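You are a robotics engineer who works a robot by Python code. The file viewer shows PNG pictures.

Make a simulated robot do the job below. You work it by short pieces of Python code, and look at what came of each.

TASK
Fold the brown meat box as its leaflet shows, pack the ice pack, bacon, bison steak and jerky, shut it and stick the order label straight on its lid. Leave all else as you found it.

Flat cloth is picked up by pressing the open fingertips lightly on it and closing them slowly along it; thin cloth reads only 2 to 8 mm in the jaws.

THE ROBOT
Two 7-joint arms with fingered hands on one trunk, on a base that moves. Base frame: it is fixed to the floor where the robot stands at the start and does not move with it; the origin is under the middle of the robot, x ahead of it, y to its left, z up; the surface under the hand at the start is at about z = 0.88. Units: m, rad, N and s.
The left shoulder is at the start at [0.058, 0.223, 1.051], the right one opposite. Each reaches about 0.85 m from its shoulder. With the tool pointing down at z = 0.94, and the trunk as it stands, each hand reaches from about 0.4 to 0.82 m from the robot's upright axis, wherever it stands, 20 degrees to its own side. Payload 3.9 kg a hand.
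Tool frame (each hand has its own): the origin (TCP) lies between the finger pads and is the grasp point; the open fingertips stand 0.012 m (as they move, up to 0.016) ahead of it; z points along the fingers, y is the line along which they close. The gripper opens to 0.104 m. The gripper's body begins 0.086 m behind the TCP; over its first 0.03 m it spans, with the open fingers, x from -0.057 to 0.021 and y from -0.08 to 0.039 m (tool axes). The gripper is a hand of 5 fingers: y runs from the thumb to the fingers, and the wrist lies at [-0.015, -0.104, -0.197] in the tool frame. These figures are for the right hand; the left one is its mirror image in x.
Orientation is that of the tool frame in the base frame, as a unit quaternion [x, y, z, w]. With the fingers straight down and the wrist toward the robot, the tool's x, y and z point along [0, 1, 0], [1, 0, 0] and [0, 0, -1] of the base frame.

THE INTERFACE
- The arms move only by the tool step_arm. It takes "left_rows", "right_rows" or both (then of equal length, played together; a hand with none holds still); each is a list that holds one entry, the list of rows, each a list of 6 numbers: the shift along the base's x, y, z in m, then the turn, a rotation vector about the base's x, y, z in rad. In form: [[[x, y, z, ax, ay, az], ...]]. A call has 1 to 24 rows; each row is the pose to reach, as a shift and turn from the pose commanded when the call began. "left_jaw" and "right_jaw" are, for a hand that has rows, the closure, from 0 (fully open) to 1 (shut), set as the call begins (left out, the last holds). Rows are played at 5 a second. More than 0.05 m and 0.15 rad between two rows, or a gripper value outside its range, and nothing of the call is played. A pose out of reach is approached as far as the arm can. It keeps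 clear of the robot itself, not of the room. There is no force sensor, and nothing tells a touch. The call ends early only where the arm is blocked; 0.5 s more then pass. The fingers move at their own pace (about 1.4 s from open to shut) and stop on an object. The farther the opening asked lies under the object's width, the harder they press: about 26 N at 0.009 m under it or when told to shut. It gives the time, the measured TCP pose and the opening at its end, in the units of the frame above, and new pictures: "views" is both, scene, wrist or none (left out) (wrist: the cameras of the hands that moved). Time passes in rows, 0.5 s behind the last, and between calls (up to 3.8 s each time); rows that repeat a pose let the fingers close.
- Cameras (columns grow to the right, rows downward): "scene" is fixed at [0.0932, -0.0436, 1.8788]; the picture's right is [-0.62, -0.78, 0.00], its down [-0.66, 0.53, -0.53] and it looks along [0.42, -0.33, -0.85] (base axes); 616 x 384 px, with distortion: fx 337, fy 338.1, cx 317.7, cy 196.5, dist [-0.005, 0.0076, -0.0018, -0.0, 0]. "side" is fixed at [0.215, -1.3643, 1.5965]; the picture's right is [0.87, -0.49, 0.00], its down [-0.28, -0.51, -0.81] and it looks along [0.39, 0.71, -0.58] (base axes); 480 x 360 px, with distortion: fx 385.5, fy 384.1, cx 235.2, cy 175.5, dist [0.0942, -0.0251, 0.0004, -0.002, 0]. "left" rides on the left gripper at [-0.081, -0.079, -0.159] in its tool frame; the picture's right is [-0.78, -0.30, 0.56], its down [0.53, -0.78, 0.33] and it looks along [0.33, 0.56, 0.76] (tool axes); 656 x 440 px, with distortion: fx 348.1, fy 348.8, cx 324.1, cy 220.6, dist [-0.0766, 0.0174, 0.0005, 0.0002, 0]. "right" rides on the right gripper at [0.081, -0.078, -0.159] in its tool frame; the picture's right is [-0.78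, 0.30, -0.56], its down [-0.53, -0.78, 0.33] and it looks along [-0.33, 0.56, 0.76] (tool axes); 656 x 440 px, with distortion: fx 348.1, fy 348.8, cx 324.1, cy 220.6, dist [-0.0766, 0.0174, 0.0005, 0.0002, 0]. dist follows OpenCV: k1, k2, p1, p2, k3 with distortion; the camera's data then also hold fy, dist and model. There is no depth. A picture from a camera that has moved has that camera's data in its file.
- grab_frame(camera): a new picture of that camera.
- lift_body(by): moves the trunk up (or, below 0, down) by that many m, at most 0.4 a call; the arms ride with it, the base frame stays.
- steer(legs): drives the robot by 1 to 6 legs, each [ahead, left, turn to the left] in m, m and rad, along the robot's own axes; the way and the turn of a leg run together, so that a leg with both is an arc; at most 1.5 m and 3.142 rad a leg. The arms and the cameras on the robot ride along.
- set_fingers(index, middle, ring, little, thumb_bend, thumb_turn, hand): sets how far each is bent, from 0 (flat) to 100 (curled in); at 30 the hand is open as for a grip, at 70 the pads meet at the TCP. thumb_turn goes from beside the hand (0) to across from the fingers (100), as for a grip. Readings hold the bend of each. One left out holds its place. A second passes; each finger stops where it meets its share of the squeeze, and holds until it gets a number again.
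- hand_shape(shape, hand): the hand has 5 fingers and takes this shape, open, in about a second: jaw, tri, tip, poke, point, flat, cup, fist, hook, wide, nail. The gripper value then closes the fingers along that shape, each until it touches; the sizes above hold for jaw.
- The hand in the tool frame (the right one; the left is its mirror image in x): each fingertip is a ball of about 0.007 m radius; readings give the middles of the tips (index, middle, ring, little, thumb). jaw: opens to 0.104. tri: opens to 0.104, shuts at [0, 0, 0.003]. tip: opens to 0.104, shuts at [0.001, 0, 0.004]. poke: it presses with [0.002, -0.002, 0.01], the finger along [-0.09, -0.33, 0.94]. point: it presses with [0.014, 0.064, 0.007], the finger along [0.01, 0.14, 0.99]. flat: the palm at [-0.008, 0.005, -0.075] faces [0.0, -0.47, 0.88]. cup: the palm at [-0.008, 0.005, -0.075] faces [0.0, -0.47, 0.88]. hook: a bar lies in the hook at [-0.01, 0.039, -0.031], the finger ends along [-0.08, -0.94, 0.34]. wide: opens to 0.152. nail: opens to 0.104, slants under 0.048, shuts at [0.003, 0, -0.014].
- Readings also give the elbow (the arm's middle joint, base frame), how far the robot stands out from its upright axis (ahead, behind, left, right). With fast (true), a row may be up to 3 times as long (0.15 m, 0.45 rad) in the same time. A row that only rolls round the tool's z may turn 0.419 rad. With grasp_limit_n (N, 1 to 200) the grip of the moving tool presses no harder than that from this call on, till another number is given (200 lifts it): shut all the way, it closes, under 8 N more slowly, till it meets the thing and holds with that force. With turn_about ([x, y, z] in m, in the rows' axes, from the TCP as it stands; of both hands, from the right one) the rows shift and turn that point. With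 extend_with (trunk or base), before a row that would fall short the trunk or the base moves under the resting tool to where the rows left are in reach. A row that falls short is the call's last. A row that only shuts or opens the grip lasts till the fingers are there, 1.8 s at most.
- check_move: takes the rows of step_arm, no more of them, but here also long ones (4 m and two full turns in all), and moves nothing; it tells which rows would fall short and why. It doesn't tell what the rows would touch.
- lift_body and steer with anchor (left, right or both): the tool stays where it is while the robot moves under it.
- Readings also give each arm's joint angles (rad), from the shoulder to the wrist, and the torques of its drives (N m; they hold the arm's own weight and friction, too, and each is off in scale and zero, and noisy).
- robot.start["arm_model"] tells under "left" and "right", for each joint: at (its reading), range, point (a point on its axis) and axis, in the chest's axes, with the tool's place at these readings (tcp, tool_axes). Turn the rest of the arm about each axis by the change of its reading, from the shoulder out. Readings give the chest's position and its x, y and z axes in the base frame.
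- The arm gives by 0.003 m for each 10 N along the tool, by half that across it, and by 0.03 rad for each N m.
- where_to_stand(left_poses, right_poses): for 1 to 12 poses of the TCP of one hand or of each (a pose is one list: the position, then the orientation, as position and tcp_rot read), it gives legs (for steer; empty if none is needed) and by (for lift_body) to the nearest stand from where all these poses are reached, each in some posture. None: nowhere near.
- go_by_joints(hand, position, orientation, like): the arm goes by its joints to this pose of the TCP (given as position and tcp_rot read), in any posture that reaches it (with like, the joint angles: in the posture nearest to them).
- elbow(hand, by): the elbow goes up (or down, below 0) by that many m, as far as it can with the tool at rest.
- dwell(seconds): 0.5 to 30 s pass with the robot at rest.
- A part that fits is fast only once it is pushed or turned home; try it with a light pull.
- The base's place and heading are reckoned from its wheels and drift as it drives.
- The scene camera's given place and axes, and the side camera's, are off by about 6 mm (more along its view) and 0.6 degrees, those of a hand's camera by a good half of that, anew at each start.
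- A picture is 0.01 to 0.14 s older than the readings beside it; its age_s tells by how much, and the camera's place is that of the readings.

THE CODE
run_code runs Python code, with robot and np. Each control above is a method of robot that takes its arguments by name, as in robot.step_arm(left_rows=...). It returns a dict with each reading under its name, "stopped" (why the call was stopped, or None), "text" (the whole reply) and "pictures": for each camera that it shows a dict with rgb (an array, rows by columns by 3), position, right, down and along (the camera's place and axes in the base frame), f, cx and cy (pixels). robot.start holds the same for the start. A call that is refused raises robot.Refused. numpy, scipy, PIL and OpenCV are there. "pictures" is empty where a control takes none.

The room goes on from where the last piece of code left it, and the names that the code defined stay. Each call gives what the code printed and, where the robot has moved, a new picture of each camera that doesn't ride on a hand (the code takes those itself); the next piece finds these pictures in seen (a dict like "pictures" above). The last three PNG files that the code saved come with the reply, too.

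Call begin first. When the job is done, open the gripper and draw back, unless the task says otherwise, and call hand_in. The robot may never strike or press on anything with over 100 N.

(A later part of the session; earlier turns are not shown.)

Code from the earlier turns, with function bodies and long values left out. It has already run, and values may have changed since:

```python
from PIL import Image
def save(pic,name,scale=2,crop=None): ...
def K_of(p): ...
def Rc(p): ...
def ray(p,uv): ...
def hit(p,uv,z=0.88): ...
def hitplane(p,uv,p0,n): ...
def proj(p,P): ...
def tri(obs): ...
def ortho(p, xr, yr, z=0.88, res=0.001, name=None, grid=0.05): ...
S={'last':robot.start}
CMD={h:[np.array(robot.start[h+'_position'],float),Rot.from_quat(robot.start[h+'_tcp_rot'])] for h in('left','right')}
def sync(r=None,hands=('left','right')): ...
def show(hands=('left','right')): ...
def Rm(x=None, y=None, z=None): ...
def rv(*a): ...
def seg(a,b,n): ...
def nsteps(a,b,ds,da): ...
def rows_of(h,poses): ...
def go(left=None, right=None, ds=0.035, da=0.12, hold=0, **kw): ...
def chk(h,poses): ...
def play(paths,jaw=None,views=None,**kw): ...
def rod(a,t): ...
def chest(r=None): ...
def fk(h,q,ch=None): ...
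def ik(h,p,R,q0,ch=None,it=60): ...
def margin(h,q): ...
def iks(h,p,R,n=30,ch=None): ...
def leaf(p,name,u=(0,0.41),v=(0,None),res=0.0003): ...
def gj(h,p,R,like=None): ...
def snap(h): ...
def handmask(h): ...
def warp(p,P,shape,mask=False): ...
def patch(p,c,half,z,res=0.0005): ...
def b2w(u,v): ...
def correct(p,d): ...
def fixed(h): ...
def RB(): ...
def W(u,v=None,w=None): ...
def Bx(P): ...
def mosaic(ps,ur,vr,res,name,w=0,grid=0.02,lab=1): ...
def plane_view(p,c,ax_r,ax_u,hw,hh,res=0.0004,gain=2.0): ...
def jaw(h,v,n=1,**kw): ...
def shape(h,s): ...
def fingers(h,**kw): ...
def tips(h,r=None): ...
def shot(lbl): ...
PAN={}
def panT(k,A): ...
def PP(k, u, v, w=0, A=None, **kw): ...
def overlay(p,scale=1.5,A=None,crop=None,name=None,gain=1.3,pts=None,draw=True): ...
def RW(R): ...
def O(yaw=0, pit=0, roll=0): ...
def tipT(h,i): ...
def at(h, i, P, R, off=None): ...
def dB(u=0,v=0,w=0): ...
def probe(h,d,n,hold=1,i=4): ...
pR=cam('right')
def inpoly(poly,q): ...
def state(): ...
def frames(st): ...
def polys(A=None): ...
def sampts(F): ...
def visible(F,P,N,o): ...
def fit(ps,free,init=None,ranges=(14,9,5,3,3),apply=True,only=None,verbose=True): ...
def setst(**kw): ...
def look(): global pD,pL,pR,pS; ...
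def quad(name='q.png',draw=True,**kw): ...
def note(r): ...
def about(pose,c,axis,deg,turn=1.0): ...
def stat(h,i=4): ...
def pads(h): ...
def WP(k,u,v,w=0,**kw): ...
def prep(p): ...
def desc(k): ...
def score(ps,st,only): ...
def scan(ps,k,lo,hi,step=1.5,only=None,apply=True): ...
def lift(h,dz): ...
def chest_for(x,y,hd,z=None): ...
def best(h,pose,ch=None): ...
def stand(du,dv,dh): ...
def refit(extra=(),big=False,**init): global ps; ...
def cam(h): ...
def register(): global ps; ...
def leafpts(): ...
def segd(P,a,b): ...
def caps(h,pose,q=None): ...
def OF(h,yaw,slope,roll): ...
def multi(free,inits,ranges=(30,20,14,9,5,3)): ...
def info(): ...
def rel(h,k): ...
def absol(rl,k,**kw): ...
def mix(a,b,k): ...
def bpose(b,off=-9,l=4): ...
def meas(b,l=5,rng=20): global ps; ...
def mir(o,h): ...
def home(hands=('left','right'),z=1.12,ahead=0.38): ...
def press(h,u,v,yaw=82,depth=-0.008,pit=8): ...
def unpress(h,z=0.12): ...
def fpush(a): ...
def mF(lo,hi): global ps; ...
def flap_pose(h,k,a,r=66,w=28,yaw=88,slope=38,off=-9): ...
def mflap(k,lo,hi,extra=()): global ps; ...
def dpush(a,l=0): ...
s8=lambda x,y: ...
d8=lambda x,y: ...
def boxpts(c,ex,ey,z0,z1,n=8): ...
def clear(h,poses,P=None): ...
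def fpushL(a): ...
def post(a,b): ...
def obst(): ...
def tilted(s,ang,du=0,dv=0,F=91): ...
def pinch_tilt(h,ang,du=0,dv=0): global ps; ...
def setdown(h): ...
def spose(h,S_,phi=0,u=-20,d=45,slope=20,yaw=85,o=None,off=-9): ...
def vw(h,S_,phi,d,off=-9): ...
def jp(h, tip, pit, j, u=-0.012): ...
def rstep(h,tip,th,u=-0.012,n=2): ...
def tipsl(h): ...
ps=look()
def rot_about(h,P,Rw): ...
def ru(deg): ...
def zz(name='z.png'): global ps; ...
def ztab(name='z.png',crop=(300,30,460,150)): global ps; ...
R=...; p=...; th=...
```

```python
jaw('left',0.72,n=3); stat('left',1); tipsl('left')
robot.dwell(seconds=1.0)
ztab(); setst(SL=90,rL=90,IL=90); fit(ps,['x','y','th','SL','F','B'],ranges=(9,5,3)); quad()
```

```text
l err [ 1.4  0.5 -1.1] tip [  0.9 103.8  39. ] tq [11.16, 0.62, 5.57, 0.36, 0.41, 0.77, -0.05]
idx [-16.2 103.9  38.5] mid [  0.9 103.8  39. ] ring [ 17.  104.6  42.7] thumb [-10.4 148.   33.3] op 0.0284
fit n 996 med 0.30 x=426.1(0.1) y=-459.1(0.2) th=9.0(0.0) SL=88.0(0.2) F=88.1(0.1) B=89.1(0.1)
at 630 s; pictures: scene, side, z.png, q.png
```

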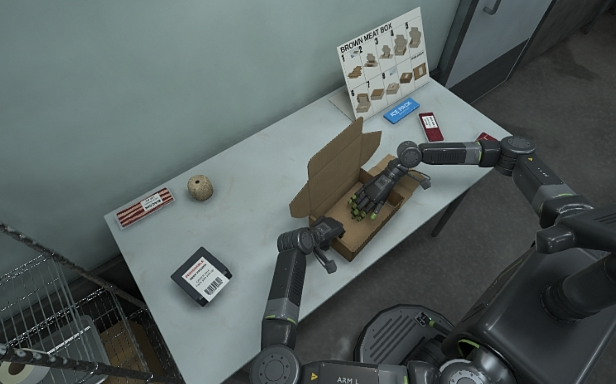

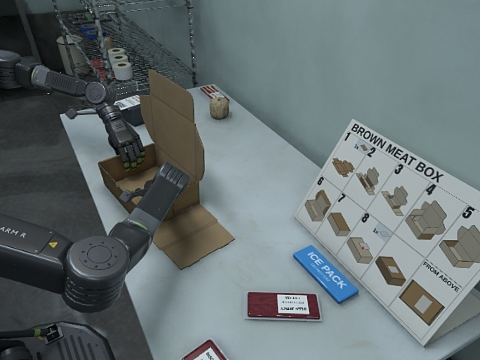

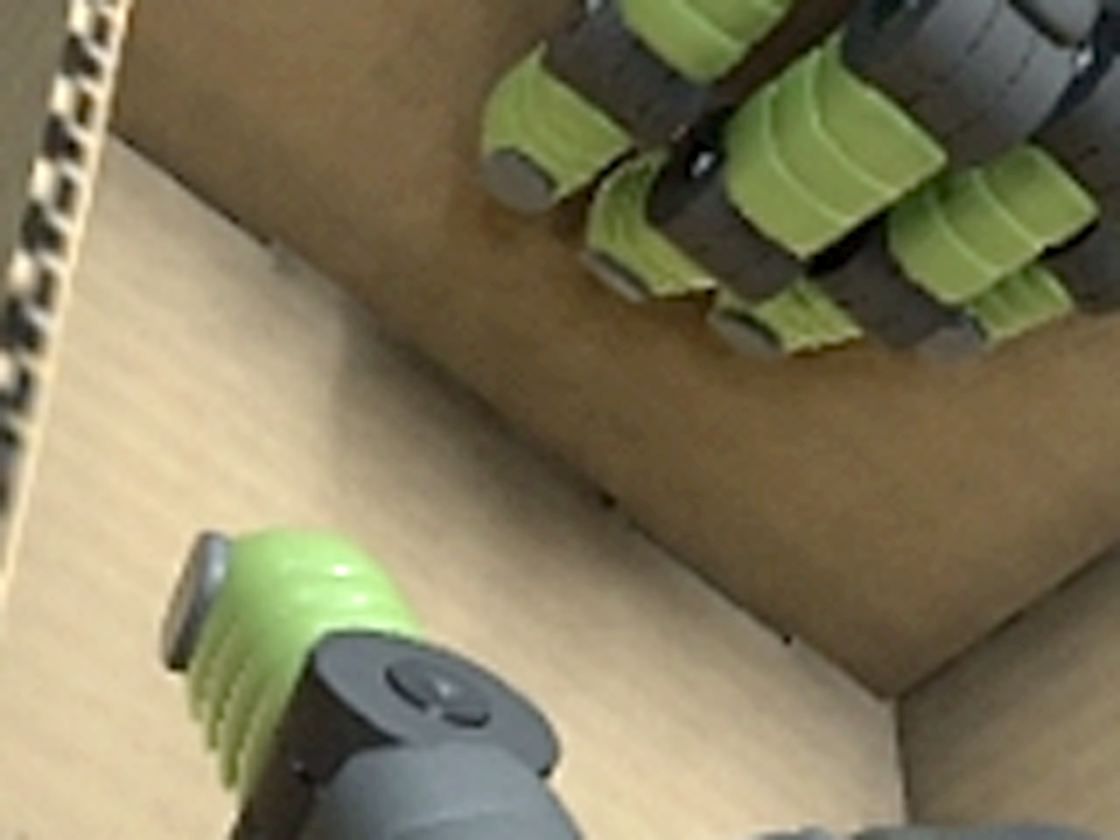

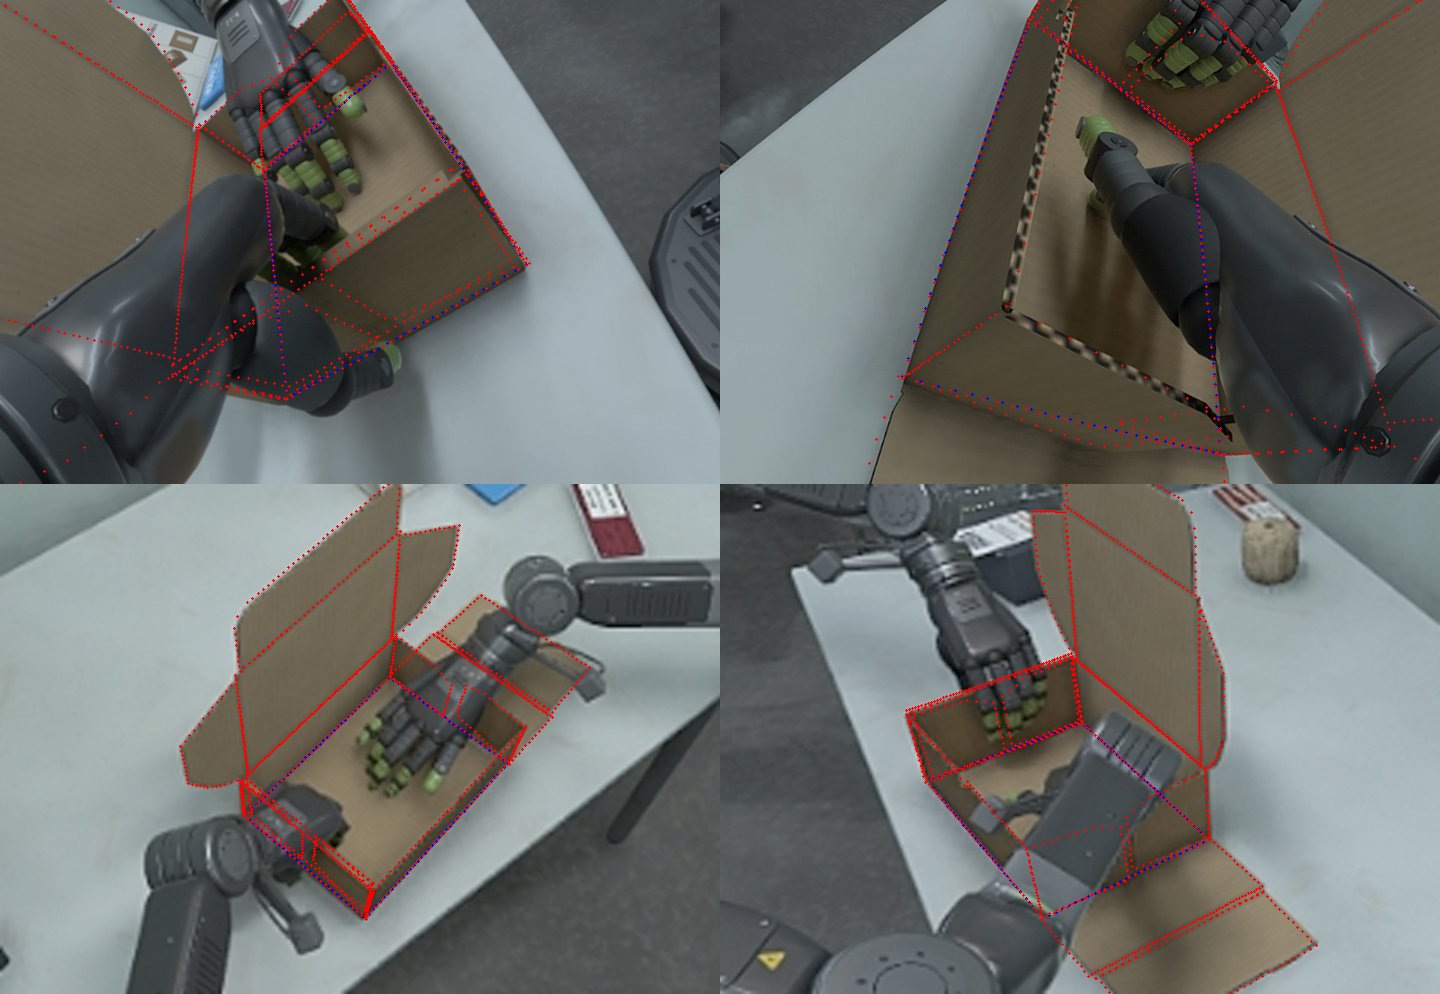

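```python
lift('left',0.085)
unpress('right',0.14)
refit(['SL','F','B','lid','DR','cFR','cBR'])
print(PAN['DR'],PAN['T'],PAN['lid'])
o=[0.013,0.06,0.002]
for yaw,pit in[(30,35),(40,30),(50,30)]:
    Ps=[at('right',0,WP('DR',169.5+85,-(117+52),w_,DR=d_,lid=l_),O(yaw,pit),o) for w_,d_,l_ in[(30,18,-3),(8,18,-3),(8,-15,-30)]]
    print(yaw,pit,[(Bx(p+R.apply(o))*1000).round(0) for p,R in Ps]); clear('right',Ps)
quad()
```

```text
fit n 1117 med 0.30 x=425.2(0.1) y=-466.0(0.2) th=9.5(0.0) SL=89.0(0.2) F=86.9(0.1) B=87.7(0.3) lid=0.2(0.5) DR=14.6(0.9) cFR=85.6(0.2) cBR=88.2(0.3)
('lid', (0, -117), (0, -1), [(172, -117), (176, -132), (188, -149), (210, -170), (243, -191), (307, -191), (332, -117)]) ('lid', (338.5, 0), (1, 0), [(338.5, -111), (398, -111), (410, -106), (416, -93), (416, 93), (410, 106), (398, 111), (338.5, 111)]) ('B', (169.5, 0), (1, 0), [(169.5, -117), (338.5, -117), (338.5, 117), (169.5, 117)])
30 35 [array([  53., -157.,  172.]), array([  74., -164.,  170.]), array([ 140., -169.,  152.])]
ikerr 0.0000 marg 0.51 clear palmL 0.310 low 0.169
ikerr 0.0001 marg 0.60 clear palmL 0.290 low 0.167
ikerr 0.0001 marg 0.88 clear palmL 0.224 low 0.149
40 30 [array([  53., -157.,  172.]), array([  74., -164.,  170.]), array([ 140., -169.,  152.])]
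ikerr 0.0002 marg 0.67 clear palmL 0.297 low 0.183
ikerr 0.0000 marg 0.77 clear palmL 0.277 low 0.181
ikerr 0.0002 marg 0.89 clear palmL 0.211 low 0.163
50 30 [array([  53., -157.,  172.]), array([  74., -164.,  170.]), array([ 140., -169.,  152.])]
ikerr 0.0000 marg 0.69 clear palmL 0.283 low 0.183
ikerr 0.0000 marg 0.69 clear palmL 0.263 low 0.179
ikerr 0.0000 marg 0.69 clear palmL 0.197 low 0.163
at 634 s; pictures: scene, side, q.png
```

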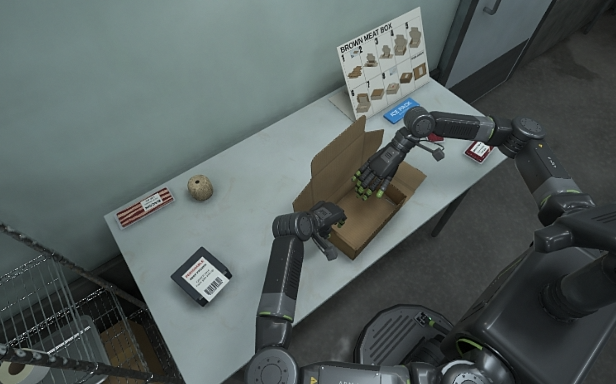

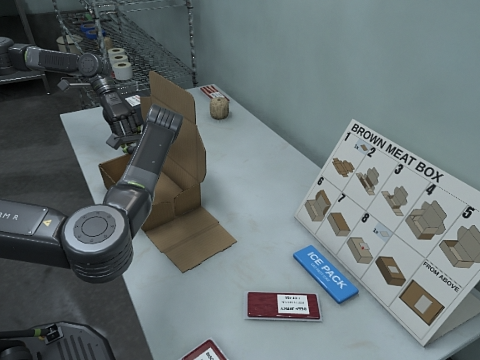

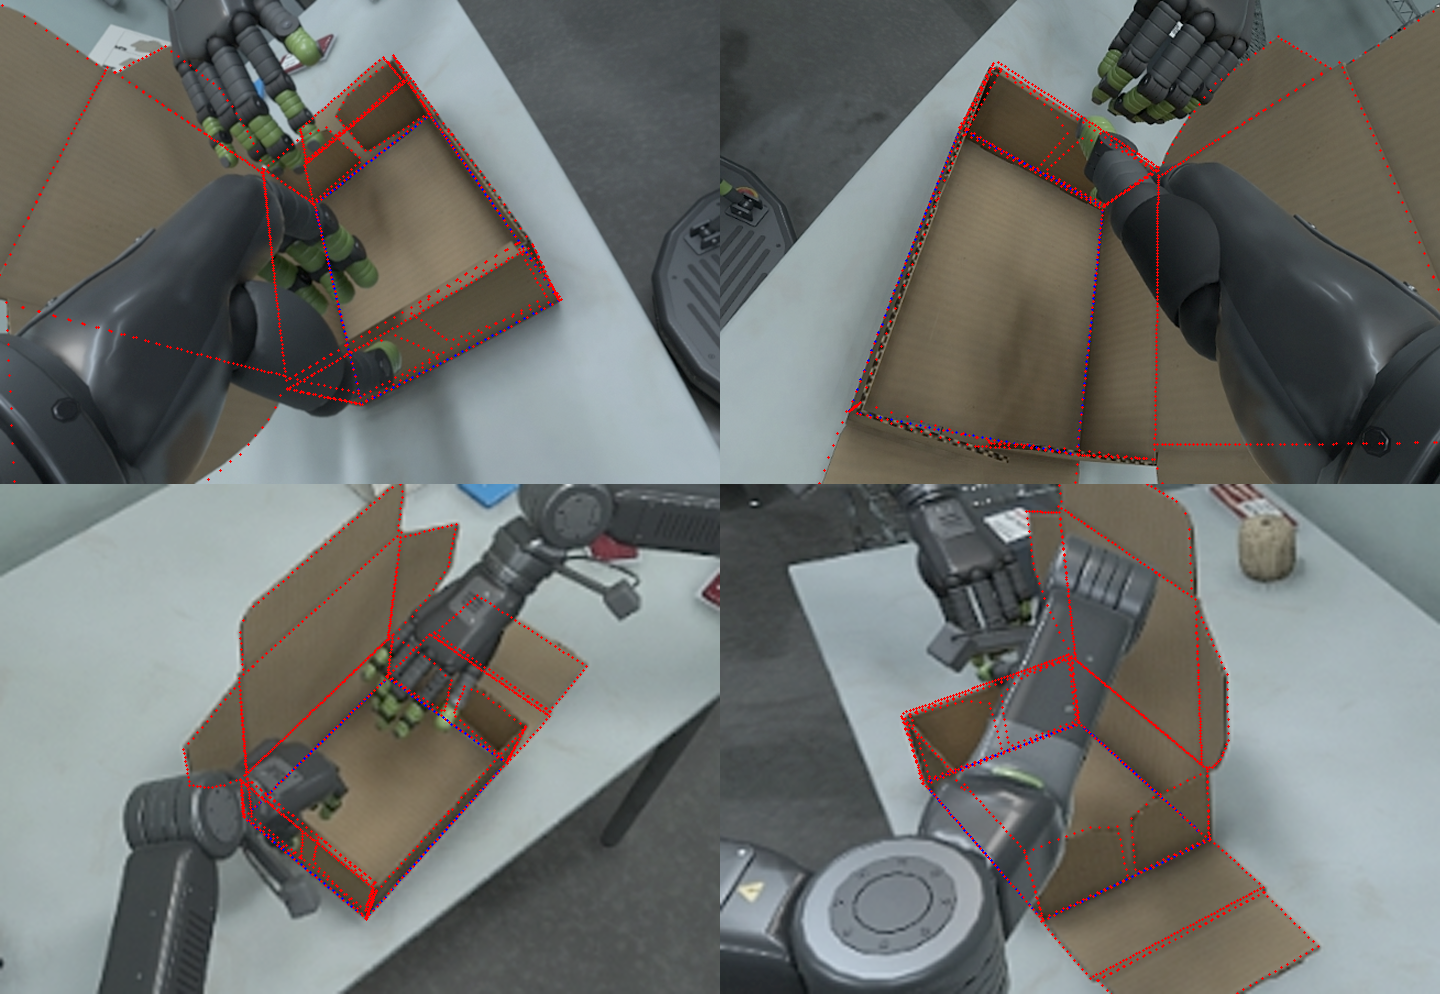

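```python
o=[0.013,0.06,0.002]
go(right=(CMD['right'][0]+dB(-0.03,0,0.02),None))
go(right=at('right',0,W(0.0,-0.16,0.175),O(45,30),o),ds=0.03)
shape('right','point')
jaw('left',1.0,n=2)
go(left=[(W(-0.012,0.02,0.125),O(-90,5)),(W(-0.012,0.02,0.025),O(-90,5))],ds=0.025)
go(left=(W(-0.012,0.02,0.005),O(-90,5)),ds=0.006,hold=1); stat('left',1)
print(np.round(S['last']['right_fingertips'],3))
refit(['F','B','lid','DR']); quad()
```

```text
l err [ 0.3 -1.1  4.4] tip [-1.4 20.1  8.5] tq [9.62, 0.7, 2.91, -1.09, -0.55, -0.19, -0.19]
[[ 0.013  0.059  0.003]
 [-0.01  -0.007 -0.056]
 [-0.024 -0.01  -0.062]
 [-0.037 -0.01  -0.067]
 [ 0.018  0.032 -0.028]]
fit n 1100 med 0.29 x=426.1(0.1) y=-469.4(0.2) th=10.0(0.0) F=87.9(0.1) B=88.3(0.3) lid=-1.3(0.4) DR=18.8(0.5)
at 644 s; pictures: scene, side, q.png
```

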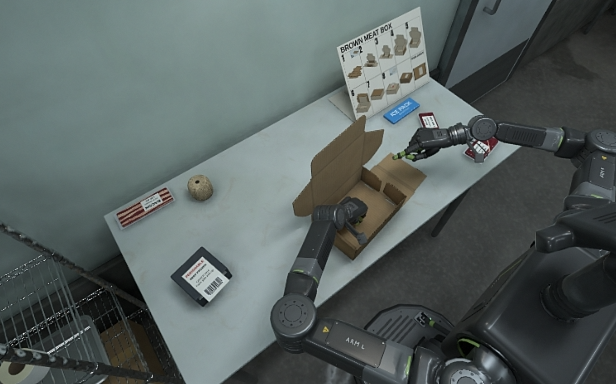

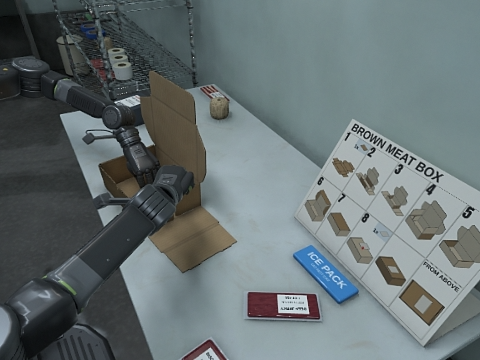

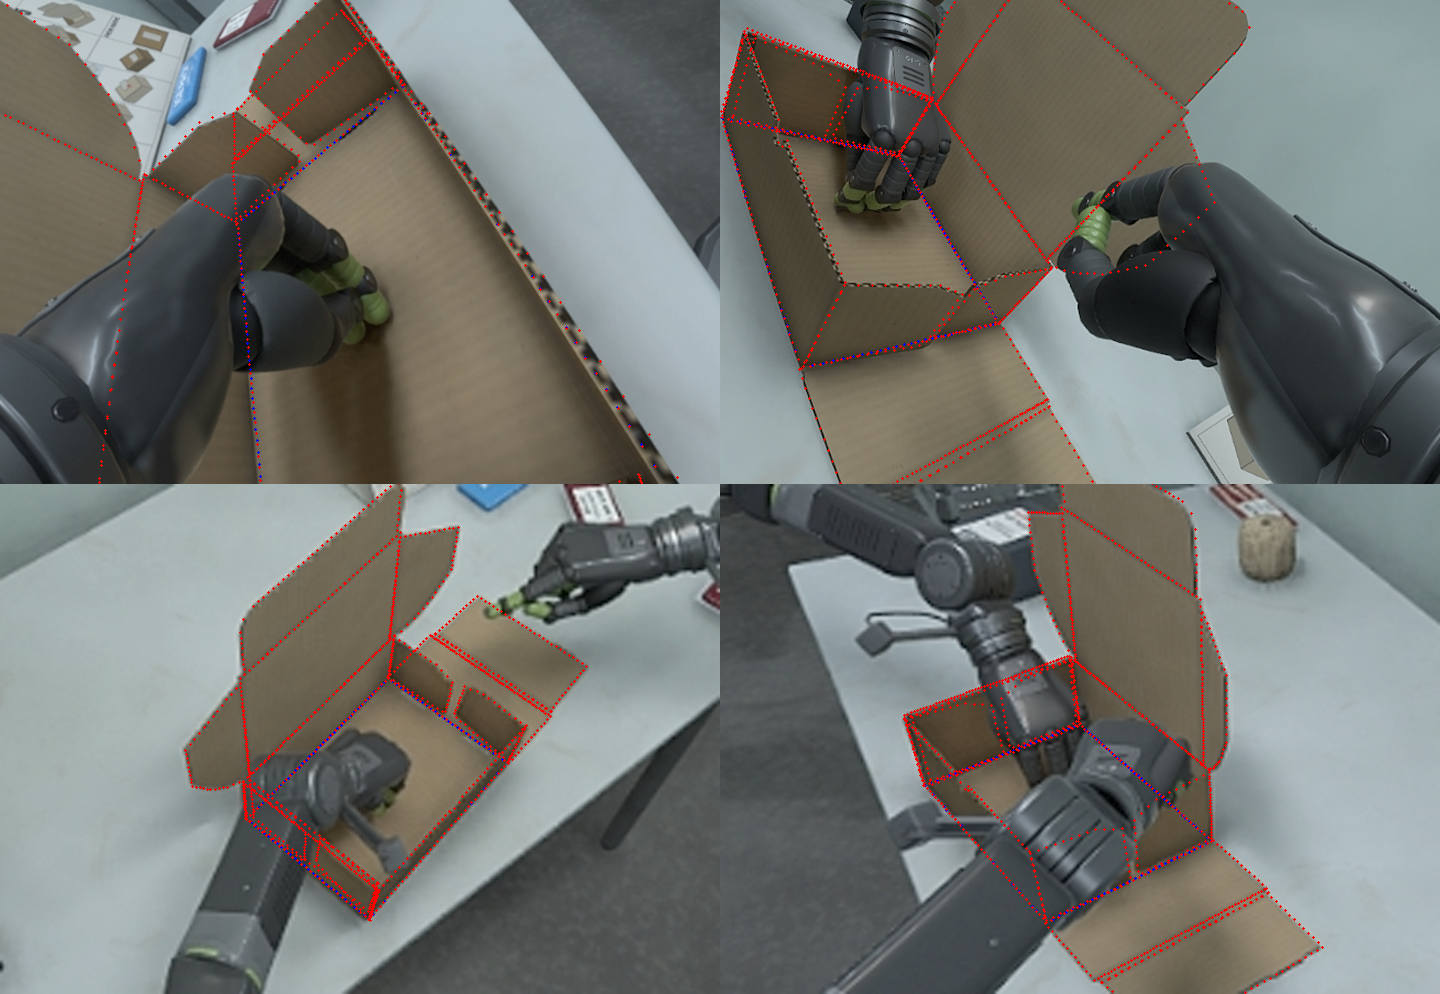

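```python
go(left=(CMD['left'][0]+[0,0,-0.005],None),ds=0.005,hold=1); stat('left',1)
def drp(d_,l_,w_=8): return at('right',0,WP('DR',169.5+72,-(117+56),w_,DR=d_,lid=l_),O(45,30),o)
go(right=drp(18,-1,25),ds=0.02)
go(right=[drp(18,-1),drp(8,-8),drp(0,-16)],ds=0.008,hold=1); stat('right',0)
ps=look(); fit(ps,['x','y','th','B','lid','DR'],init=dict(lid=-16,DR=0),ranges=(14,9,5,3))
go(right=[drp(-7,-22),drp(-14,-28)],ds=0.008,hold=1); stat('right',0)
ps=look(); fit(ps,['x','y','th','B','lid','DR'],init=dict(lid=-28,DR=-14),ranges=(20,14,9,5,3)); quad('q1.png')
go(right=[drp(0,-16),drp(18,-1),drp(18,-1,40)],ds=0.012,hold=1)
ps=look(); fit(ps,['x','y','th','B','lid','DR'],init=dict(lid=-5,DR=5),ranges=(30,20,14,9,5,3)); quad()
```

```text
l err [ 0.9 -2.1 11.1] tip [-0.9 22.8 10.2] tq [6.86, 0.85, 0.09, -0.62, -1.14, -0.78, -0.32]
r err [ 0.3  1.4 -0.7] tip [ 103.9 -169.7  157.5] tq [12.64, 5.45, 7.49, 1.97, 0.52, 1.01, 0.05]
fit n 964 med 0.29 x=425.1(0.1) y=-469.9(0.2) th=10.1(0.0) B=85.4(0.3) lid=-7.3(0.5) DR=-6.3(0.6)
r err [1.9 1.4 0.1] tip [ 138.7 -171.1  142.9] tq [13.89, 4.16, 6.3, 2.39, 0.39, 0.79, 0.08]
fit n 995 med 0.29 x=425.0(0.1) y=-469.1(0.2) th=10.0(0.0) B=85.3(0.2) lid=-13.9(0.4) DR=-31.7(0.6)
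fit n 975 med 0.29 x=425.0(0.1) y=-468.7(0.2) th=10.1(0.1) B=84.3(0.4) lid=-2.0(0.5) DR=-8.7(0.6)
at 653 s; pictures: scene, side, q1.png, q.png
```

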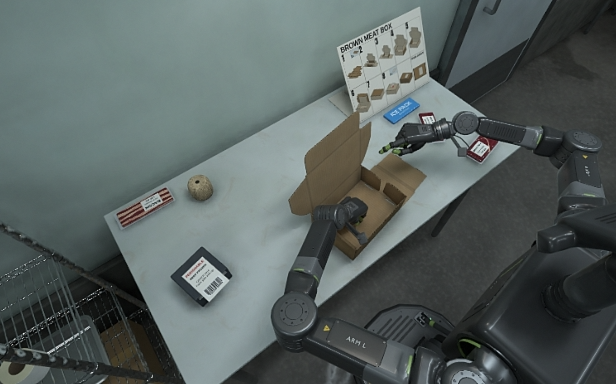

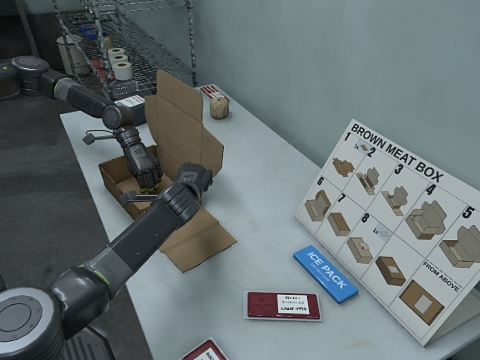

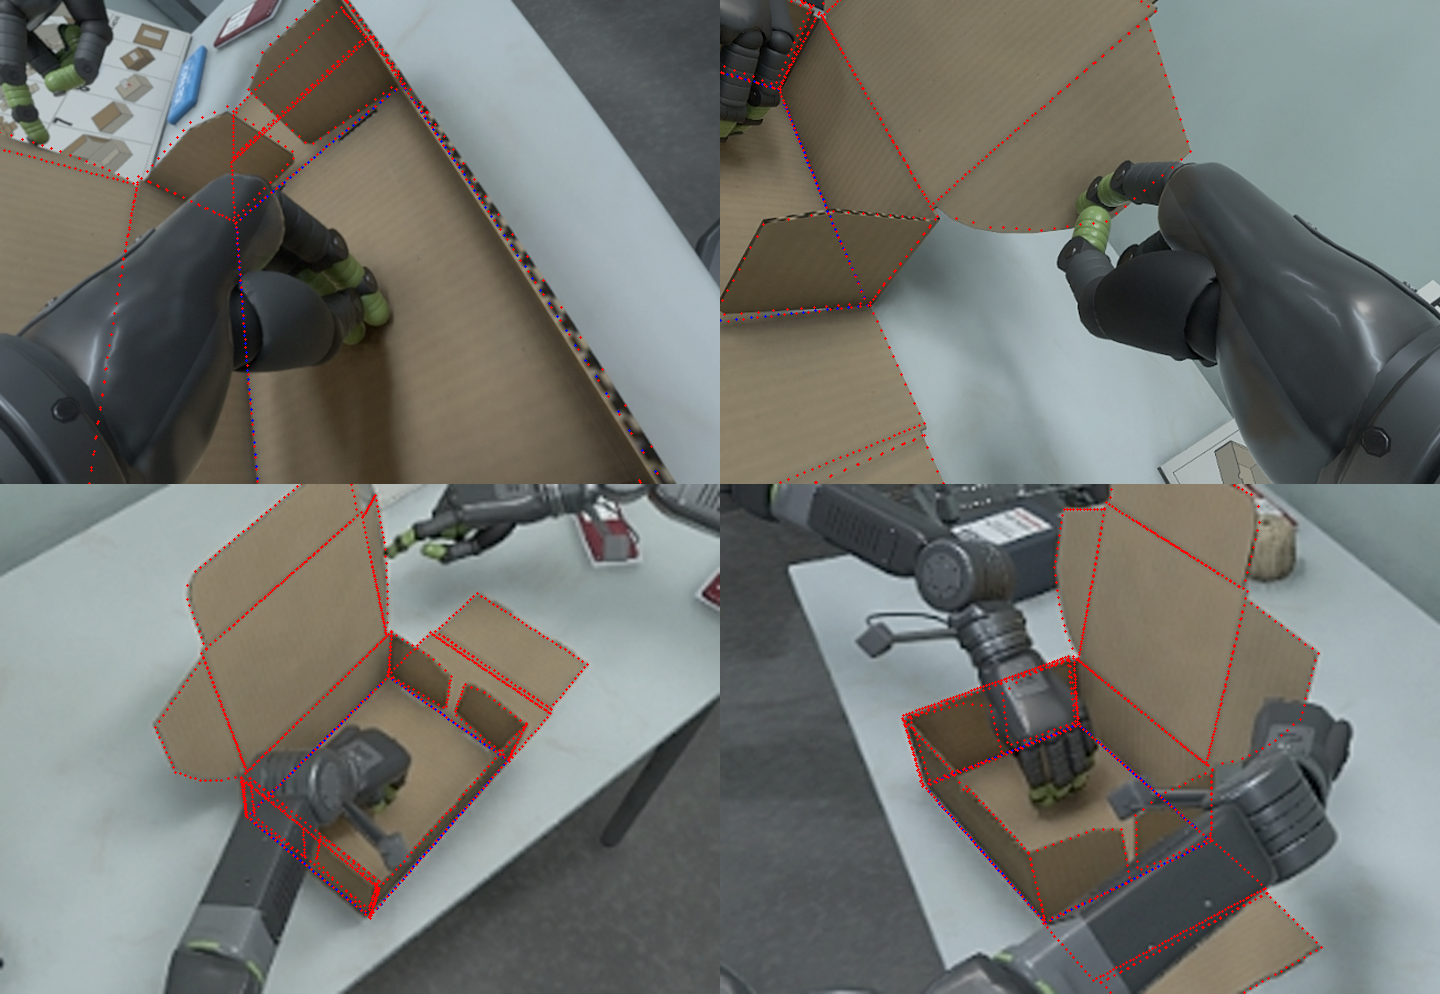

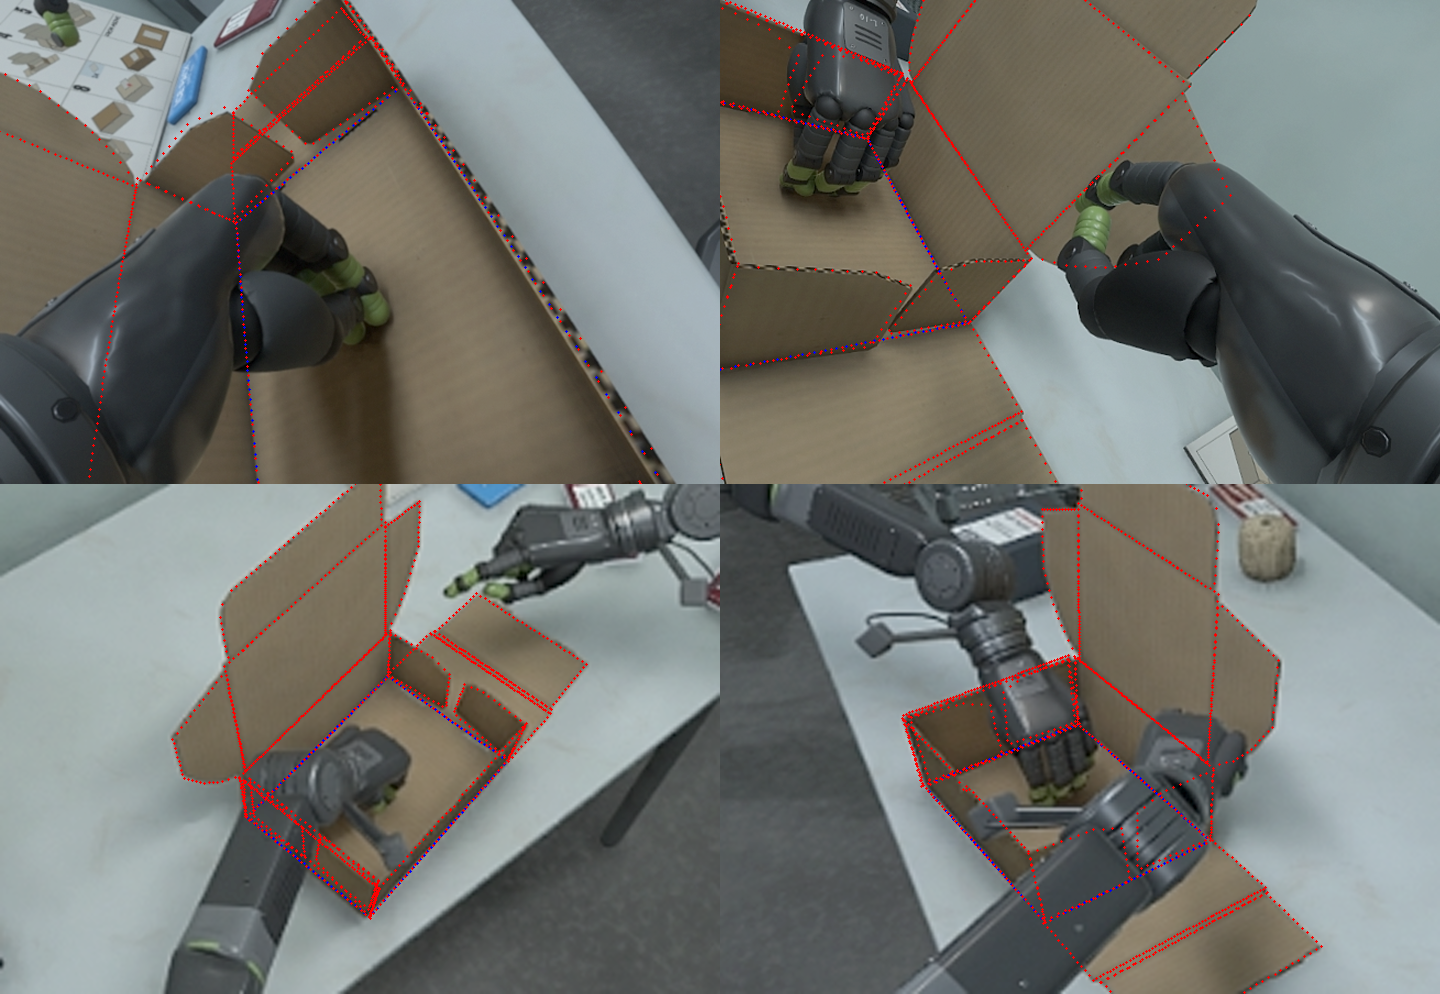

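```python
R_=O(95,42)
path=[at('right',0,W(0.04,-0.24,0.16),O(55,33),o),at('right',0,W(0.09,-0.26,0.10),O(80,40),o),at('right',0,W(0.125,-0.22,0.066),R_,o),at('right',0,W(0.122,-0.10,0.064),R_,o),at('right',0,W(0.092,-0.10,0.064),R_,o)]
clear('right',path); print(chk('right',path))
```

```text
ikerr 0.0000 marg 0.40 clear palmL 0.264 low 0.163
ikerr 0.0661 marg 0.23 clear wrist 0.149 low 0.083
ikerr 0.1321 marg 0.08 clear wrist 0.069 low 0.043
ikerr 0.0885 marg 0.20 clear wrist 0.095 low 0.041
ikerr 0.0624 marg 0.17 clear wrist 0.119 low 0.041
right hand would fall short: row 2, 3, 4, 5 (row 2: the arm is stretched; short by 0.036 m and 0.157 rad; the last pose is in reach with the trunk moved by -0.25 m; with extend_with the robot looks for a place from which the rows are in reach)
right fingertips at the last pose, as now bent (base frame): [[0.533, -0.55, 0.948], [0.58, -0.63, 0.944], [0.595, -0.632, 0.946], [0.608, -0.631, 0.949], [0.54, -0.59, 0.947]]
at 653 s; pictures: scene, side
```

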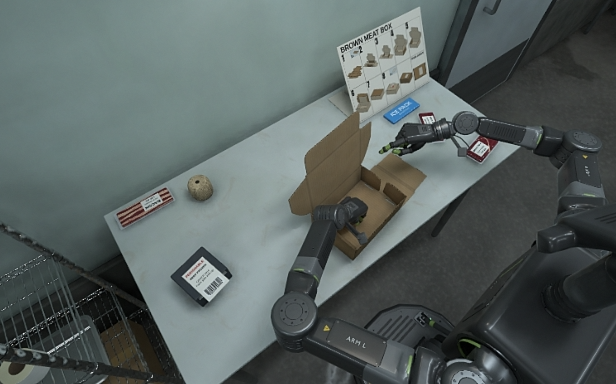

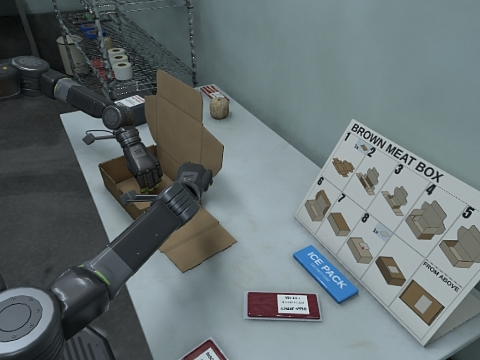

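```python
go(right=at('right',0,W(0.02,-0.16,0.175),O(60,20),o),ds=0.02)
shape('right','jaw'); jaw('right',0.68,n=3)
ps=look(); fit(ps,['x','y','th','B','F','lid','cBR','cFR'],ranges=(9,5,3))
Pc=Bx(WP('cBR',89.5+47,-(126+60),0)); print(Pc*1000)
Rp=O(90,8)
path=[(W(Pc[0],Pc[1],0.135),Rp),(W(Pc),Rp)]
clear('right',path)
go(right=path[0],ds=0.02,hold=1); ps=look(); quad()
```

```text
fit n 1108 med 0.30 x=425.5(0.1) y=-470.7(0.2) th=10.1(0.0) B=84.6(0.2) F=87.7(0.1) lid=-2.2(0.4) cBR=90.4(0.4) cFR=84.6(0.6)
[  31.5002 -125.5991   55.4514]
ikerr 0.0000 marg 0.57 clear fore 0.285 low 0.192
ikerr 0.0001 marg 0.66 clear fore 0.249 low 0.112
at 659 s; pictures: scene, side, q.png
```

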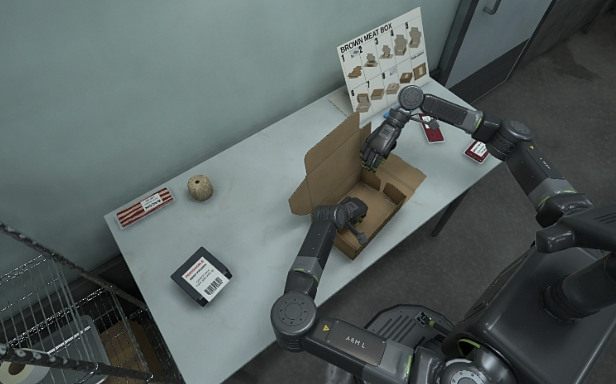

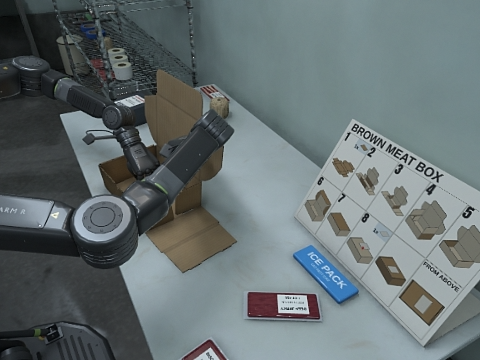

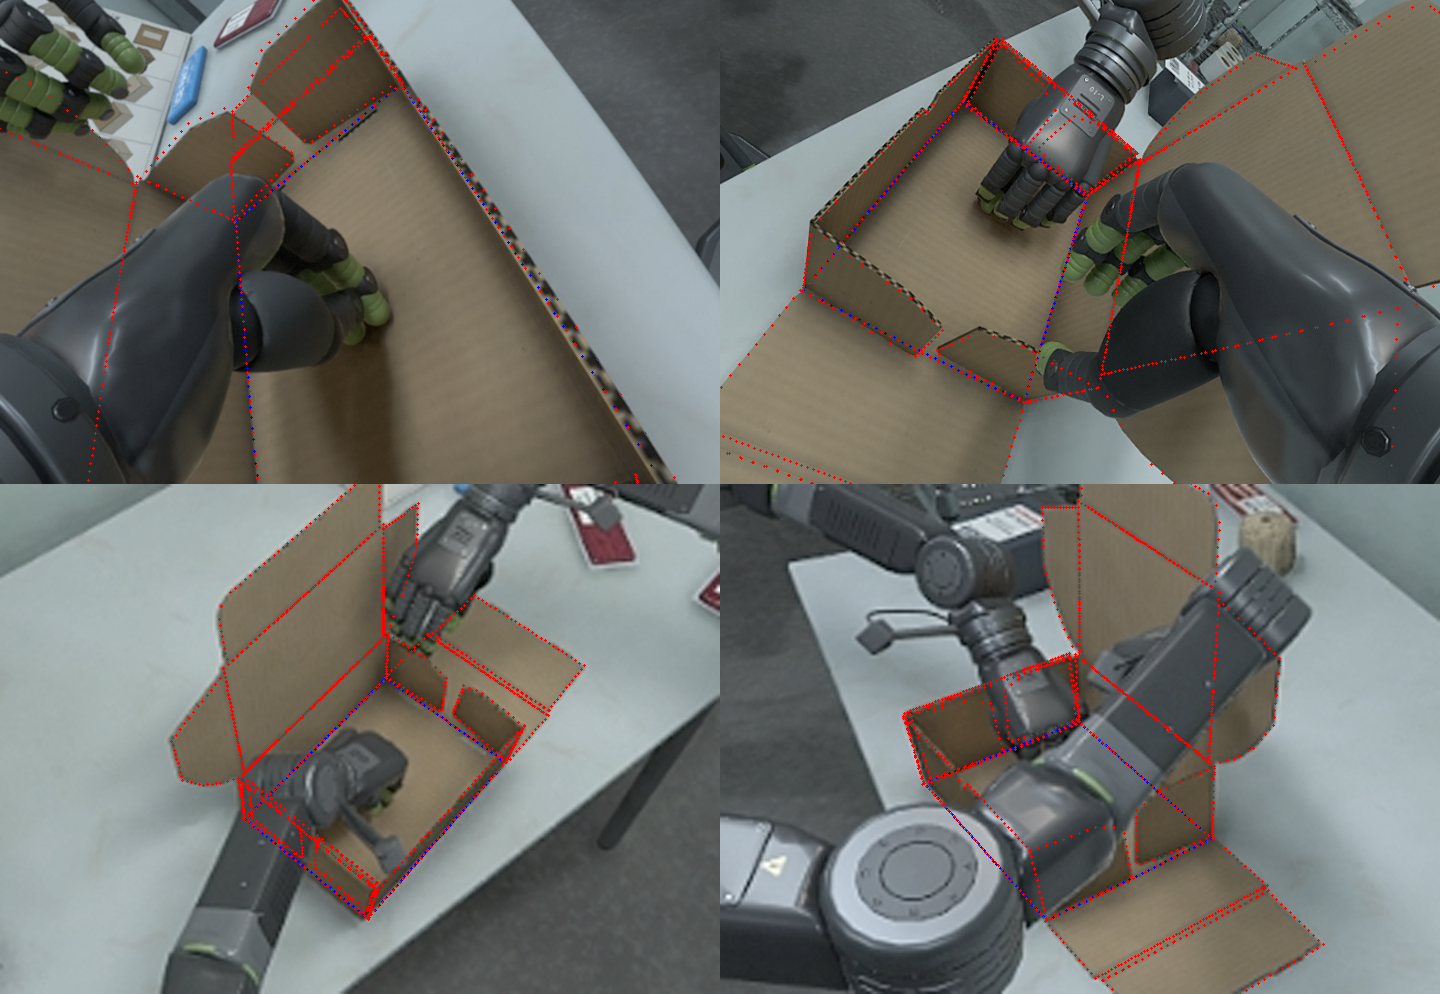

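```python
go(right=[(W(0.024,-0.1256,0.135),Rp),(W(0.024,-0.1256,0.052),Rp)],ds=0.015,hold=1); stat('right',0)
jaw('right',1.0,n=3); tipsl('right')
rl=rel('right','cBR'); s0=state()
go(right=[absol(rl,'cBR',B=b) for b in(87,90,92.5)],ds=0.003,da=0.03,hold=2); stat('right',0)
ps=look(); fit(ps,['x','y','th','B','F','lid'],init=dict(B=90),ranges=(14,9,5,3))
jaw('right',0.7,n=3)
go(right=(CMD['right'][0]+dB(-0.004,0,0.085),None),ds=0.015,hold=1)
ps=look(); fit(ps,['x','y','th','B','F','lid','cBR','cFR','DR'],ranges=(14,9,5,3)); quad()
```

```text
r err [ 0.9  2.5 -0.7] tip [ 18.6 -99.8  50.1] tq [15.95, 2.3, 6.29, 2.61, 0.87, 0.2, 0.04]
idx [  18.3 -116.8   46.7] mid [  36.9 -118.5   48. ] ring [  52.3 -118.3   50.6] thumb [  25.1 -128.7   46.8] op 0.0002
r err [2.3 3.4 2. ] tip [  13.7 -117.5   40.4] tq [12.9, 3.79, 5.32, 1.91, 0.53, -0.61, 0.26]
fit n 883 med 0.30 x=425.1(0.1) y=-470.3(0.2) th=10.0(0.0) B=91.6(0.3) F=88.3(0.1) lid=-3.0(0.5)
fit n 1029 med 0.34 x=423.7(0.1) y=-470.5(0.2) th=10.4(0.1) B=89.8(0.3) F=89.1(0.1) lid=-0.8(0.4) cBR=90.9(0.4) cFR=84.9(0.4) DR=-7.1(0.9)
at 669 s; pictures: scene, side, q.png
```

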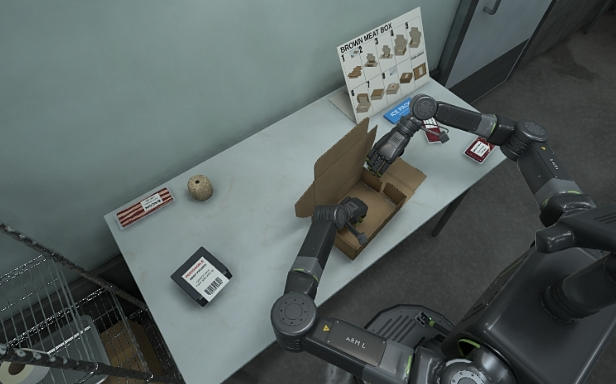

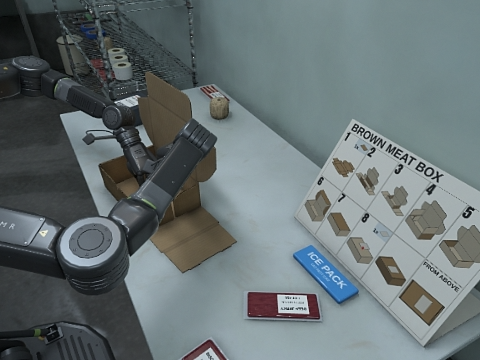

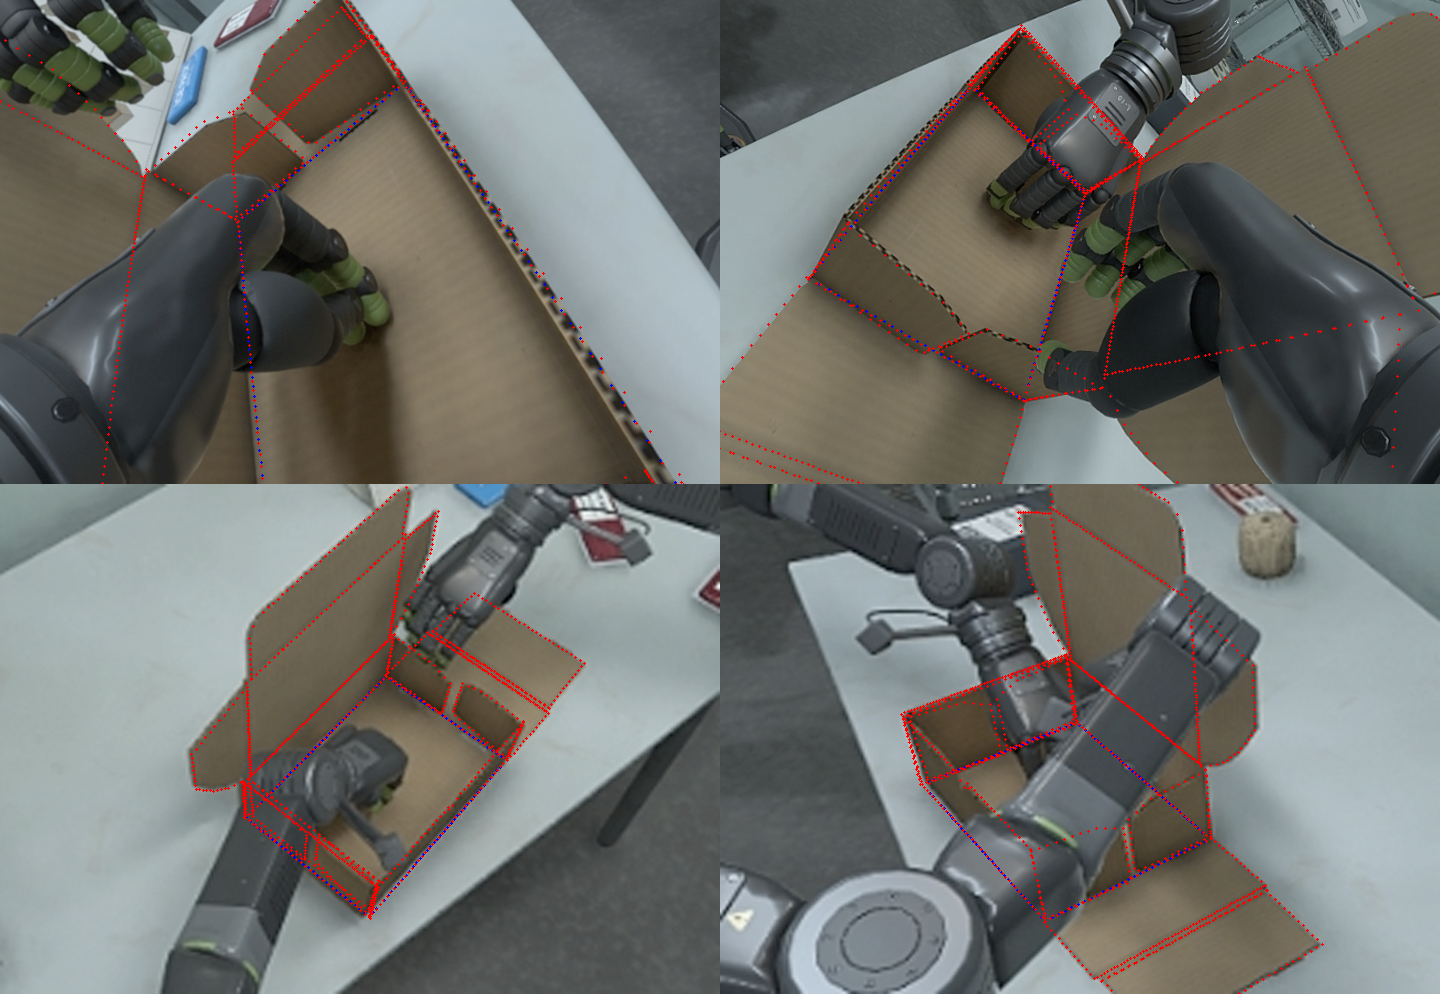

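```python
go(right=(CMD['right'][0]+dB(-0.06,-0.08,0.01),None),ds=0.025)
shape('right','flat'); robot.dwell(seconds=1.0)
go(left=(CMD['left'][0]+[0,0,0.024],None),ds=0.006); lift('left',0.10)
refit(['F','B','lid'])
print(np.round(S['last']['right_fingertips'],3))
oF=np.array([-0.011,0.105,-0.02])
Rf=OF('right',82,12,0)
path=[at('right',1,W(-0.055,-0.345,0.08),Rf,oF),at('right',1,W(-0.055,-0.345,0.013),Rf,oF),at('right',1,W(-0.055,-0.25,0.013),Rf,oF)]
clear('right',path); print(chk('right',path))
for S_,ph in[(10,0),(30,0),(50,10),(70,25),(85,40),(90,70),(90,88)]:
    print(S_,ph,end=' '); clear('right',[spose('right',S_,ph,o=oF)])
clear('left',[(W(-0.0865,-0.012,0.13),O(0,0)),(W(-0.0865,-0.012,0.056),O(0,0)),(W(-0.0865,-0.012,0.056),O(-20,0)),(W(-0.06,-0.012,0.115),O(0,-22))])
quad()
```

```text
fit n 1105 med 0.30 x=425.2(0.1) y=-470.2(0.1) th=10.1(0.0) F=88.7(0.1) B=89.9(0.3) lid=-0.4(0.5)
[[ 0.011  0.096 -0.026]
 [-0.012  0.106 -0.02 ]
 [-0.034  0.098 -0.023]
 [-0.055  0.075 -0.035]
 [ 0.041  0.056 -0.048]]
ikerr 0.0000 marg 0.21 clear palmL 0.275 low 0.089
ikerr 0.0006 marg 0.09 clear palmL 0.257 low 0.022
ikerr 0.0002 marg 0.57 clear palmL 0.273 low 0.022
every row is in reach
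right fingertips at the last pose, as now bent (base frame): [[0.393, -0.735, 0.896], [0.416, -0.723, 0.893], [0.438, -0.732, 0.896], [0.461, -0.756, 0.901], [0.366, -0.781, 0.907]]
10 0 ikerr 0.0000 marg 0.48 clear palmL 0.236 low 0.037
30 0 ikerr 0.0001 marg 0.47 clear palmL 0.252 low 0.082
50 10 ikerr 0.0000 marg 0.50 clear palmL 0.277 low 0.127
70 25 ikerr 0.0002 marg 0.57 clear palmL 0.298 low 0.154
85 40 ikerr 0.0000 marg 0.66 clear palmL 0.312 low 0.155
90 70 ikerr 0.0001 marg 0.74 clear palmL 0.313 low 0.136
90 88 ikerr 0.0001 marg 0.77 clear wrist 0.308 low 0.122
ikerr 0.0000 marg 0.44 clear upper 0.363 low 0.185
ikerr 0.0001 marg 0.47 clear upper 0.333 low 0.111
ikerr 0.0000 marg 0.52 clear upper 0.326 low 0.111
ikerr 0.0000 marg 0.54 clear upper 0.350 low 0.155
at 675 s; pictures: scene, side, q.png
```

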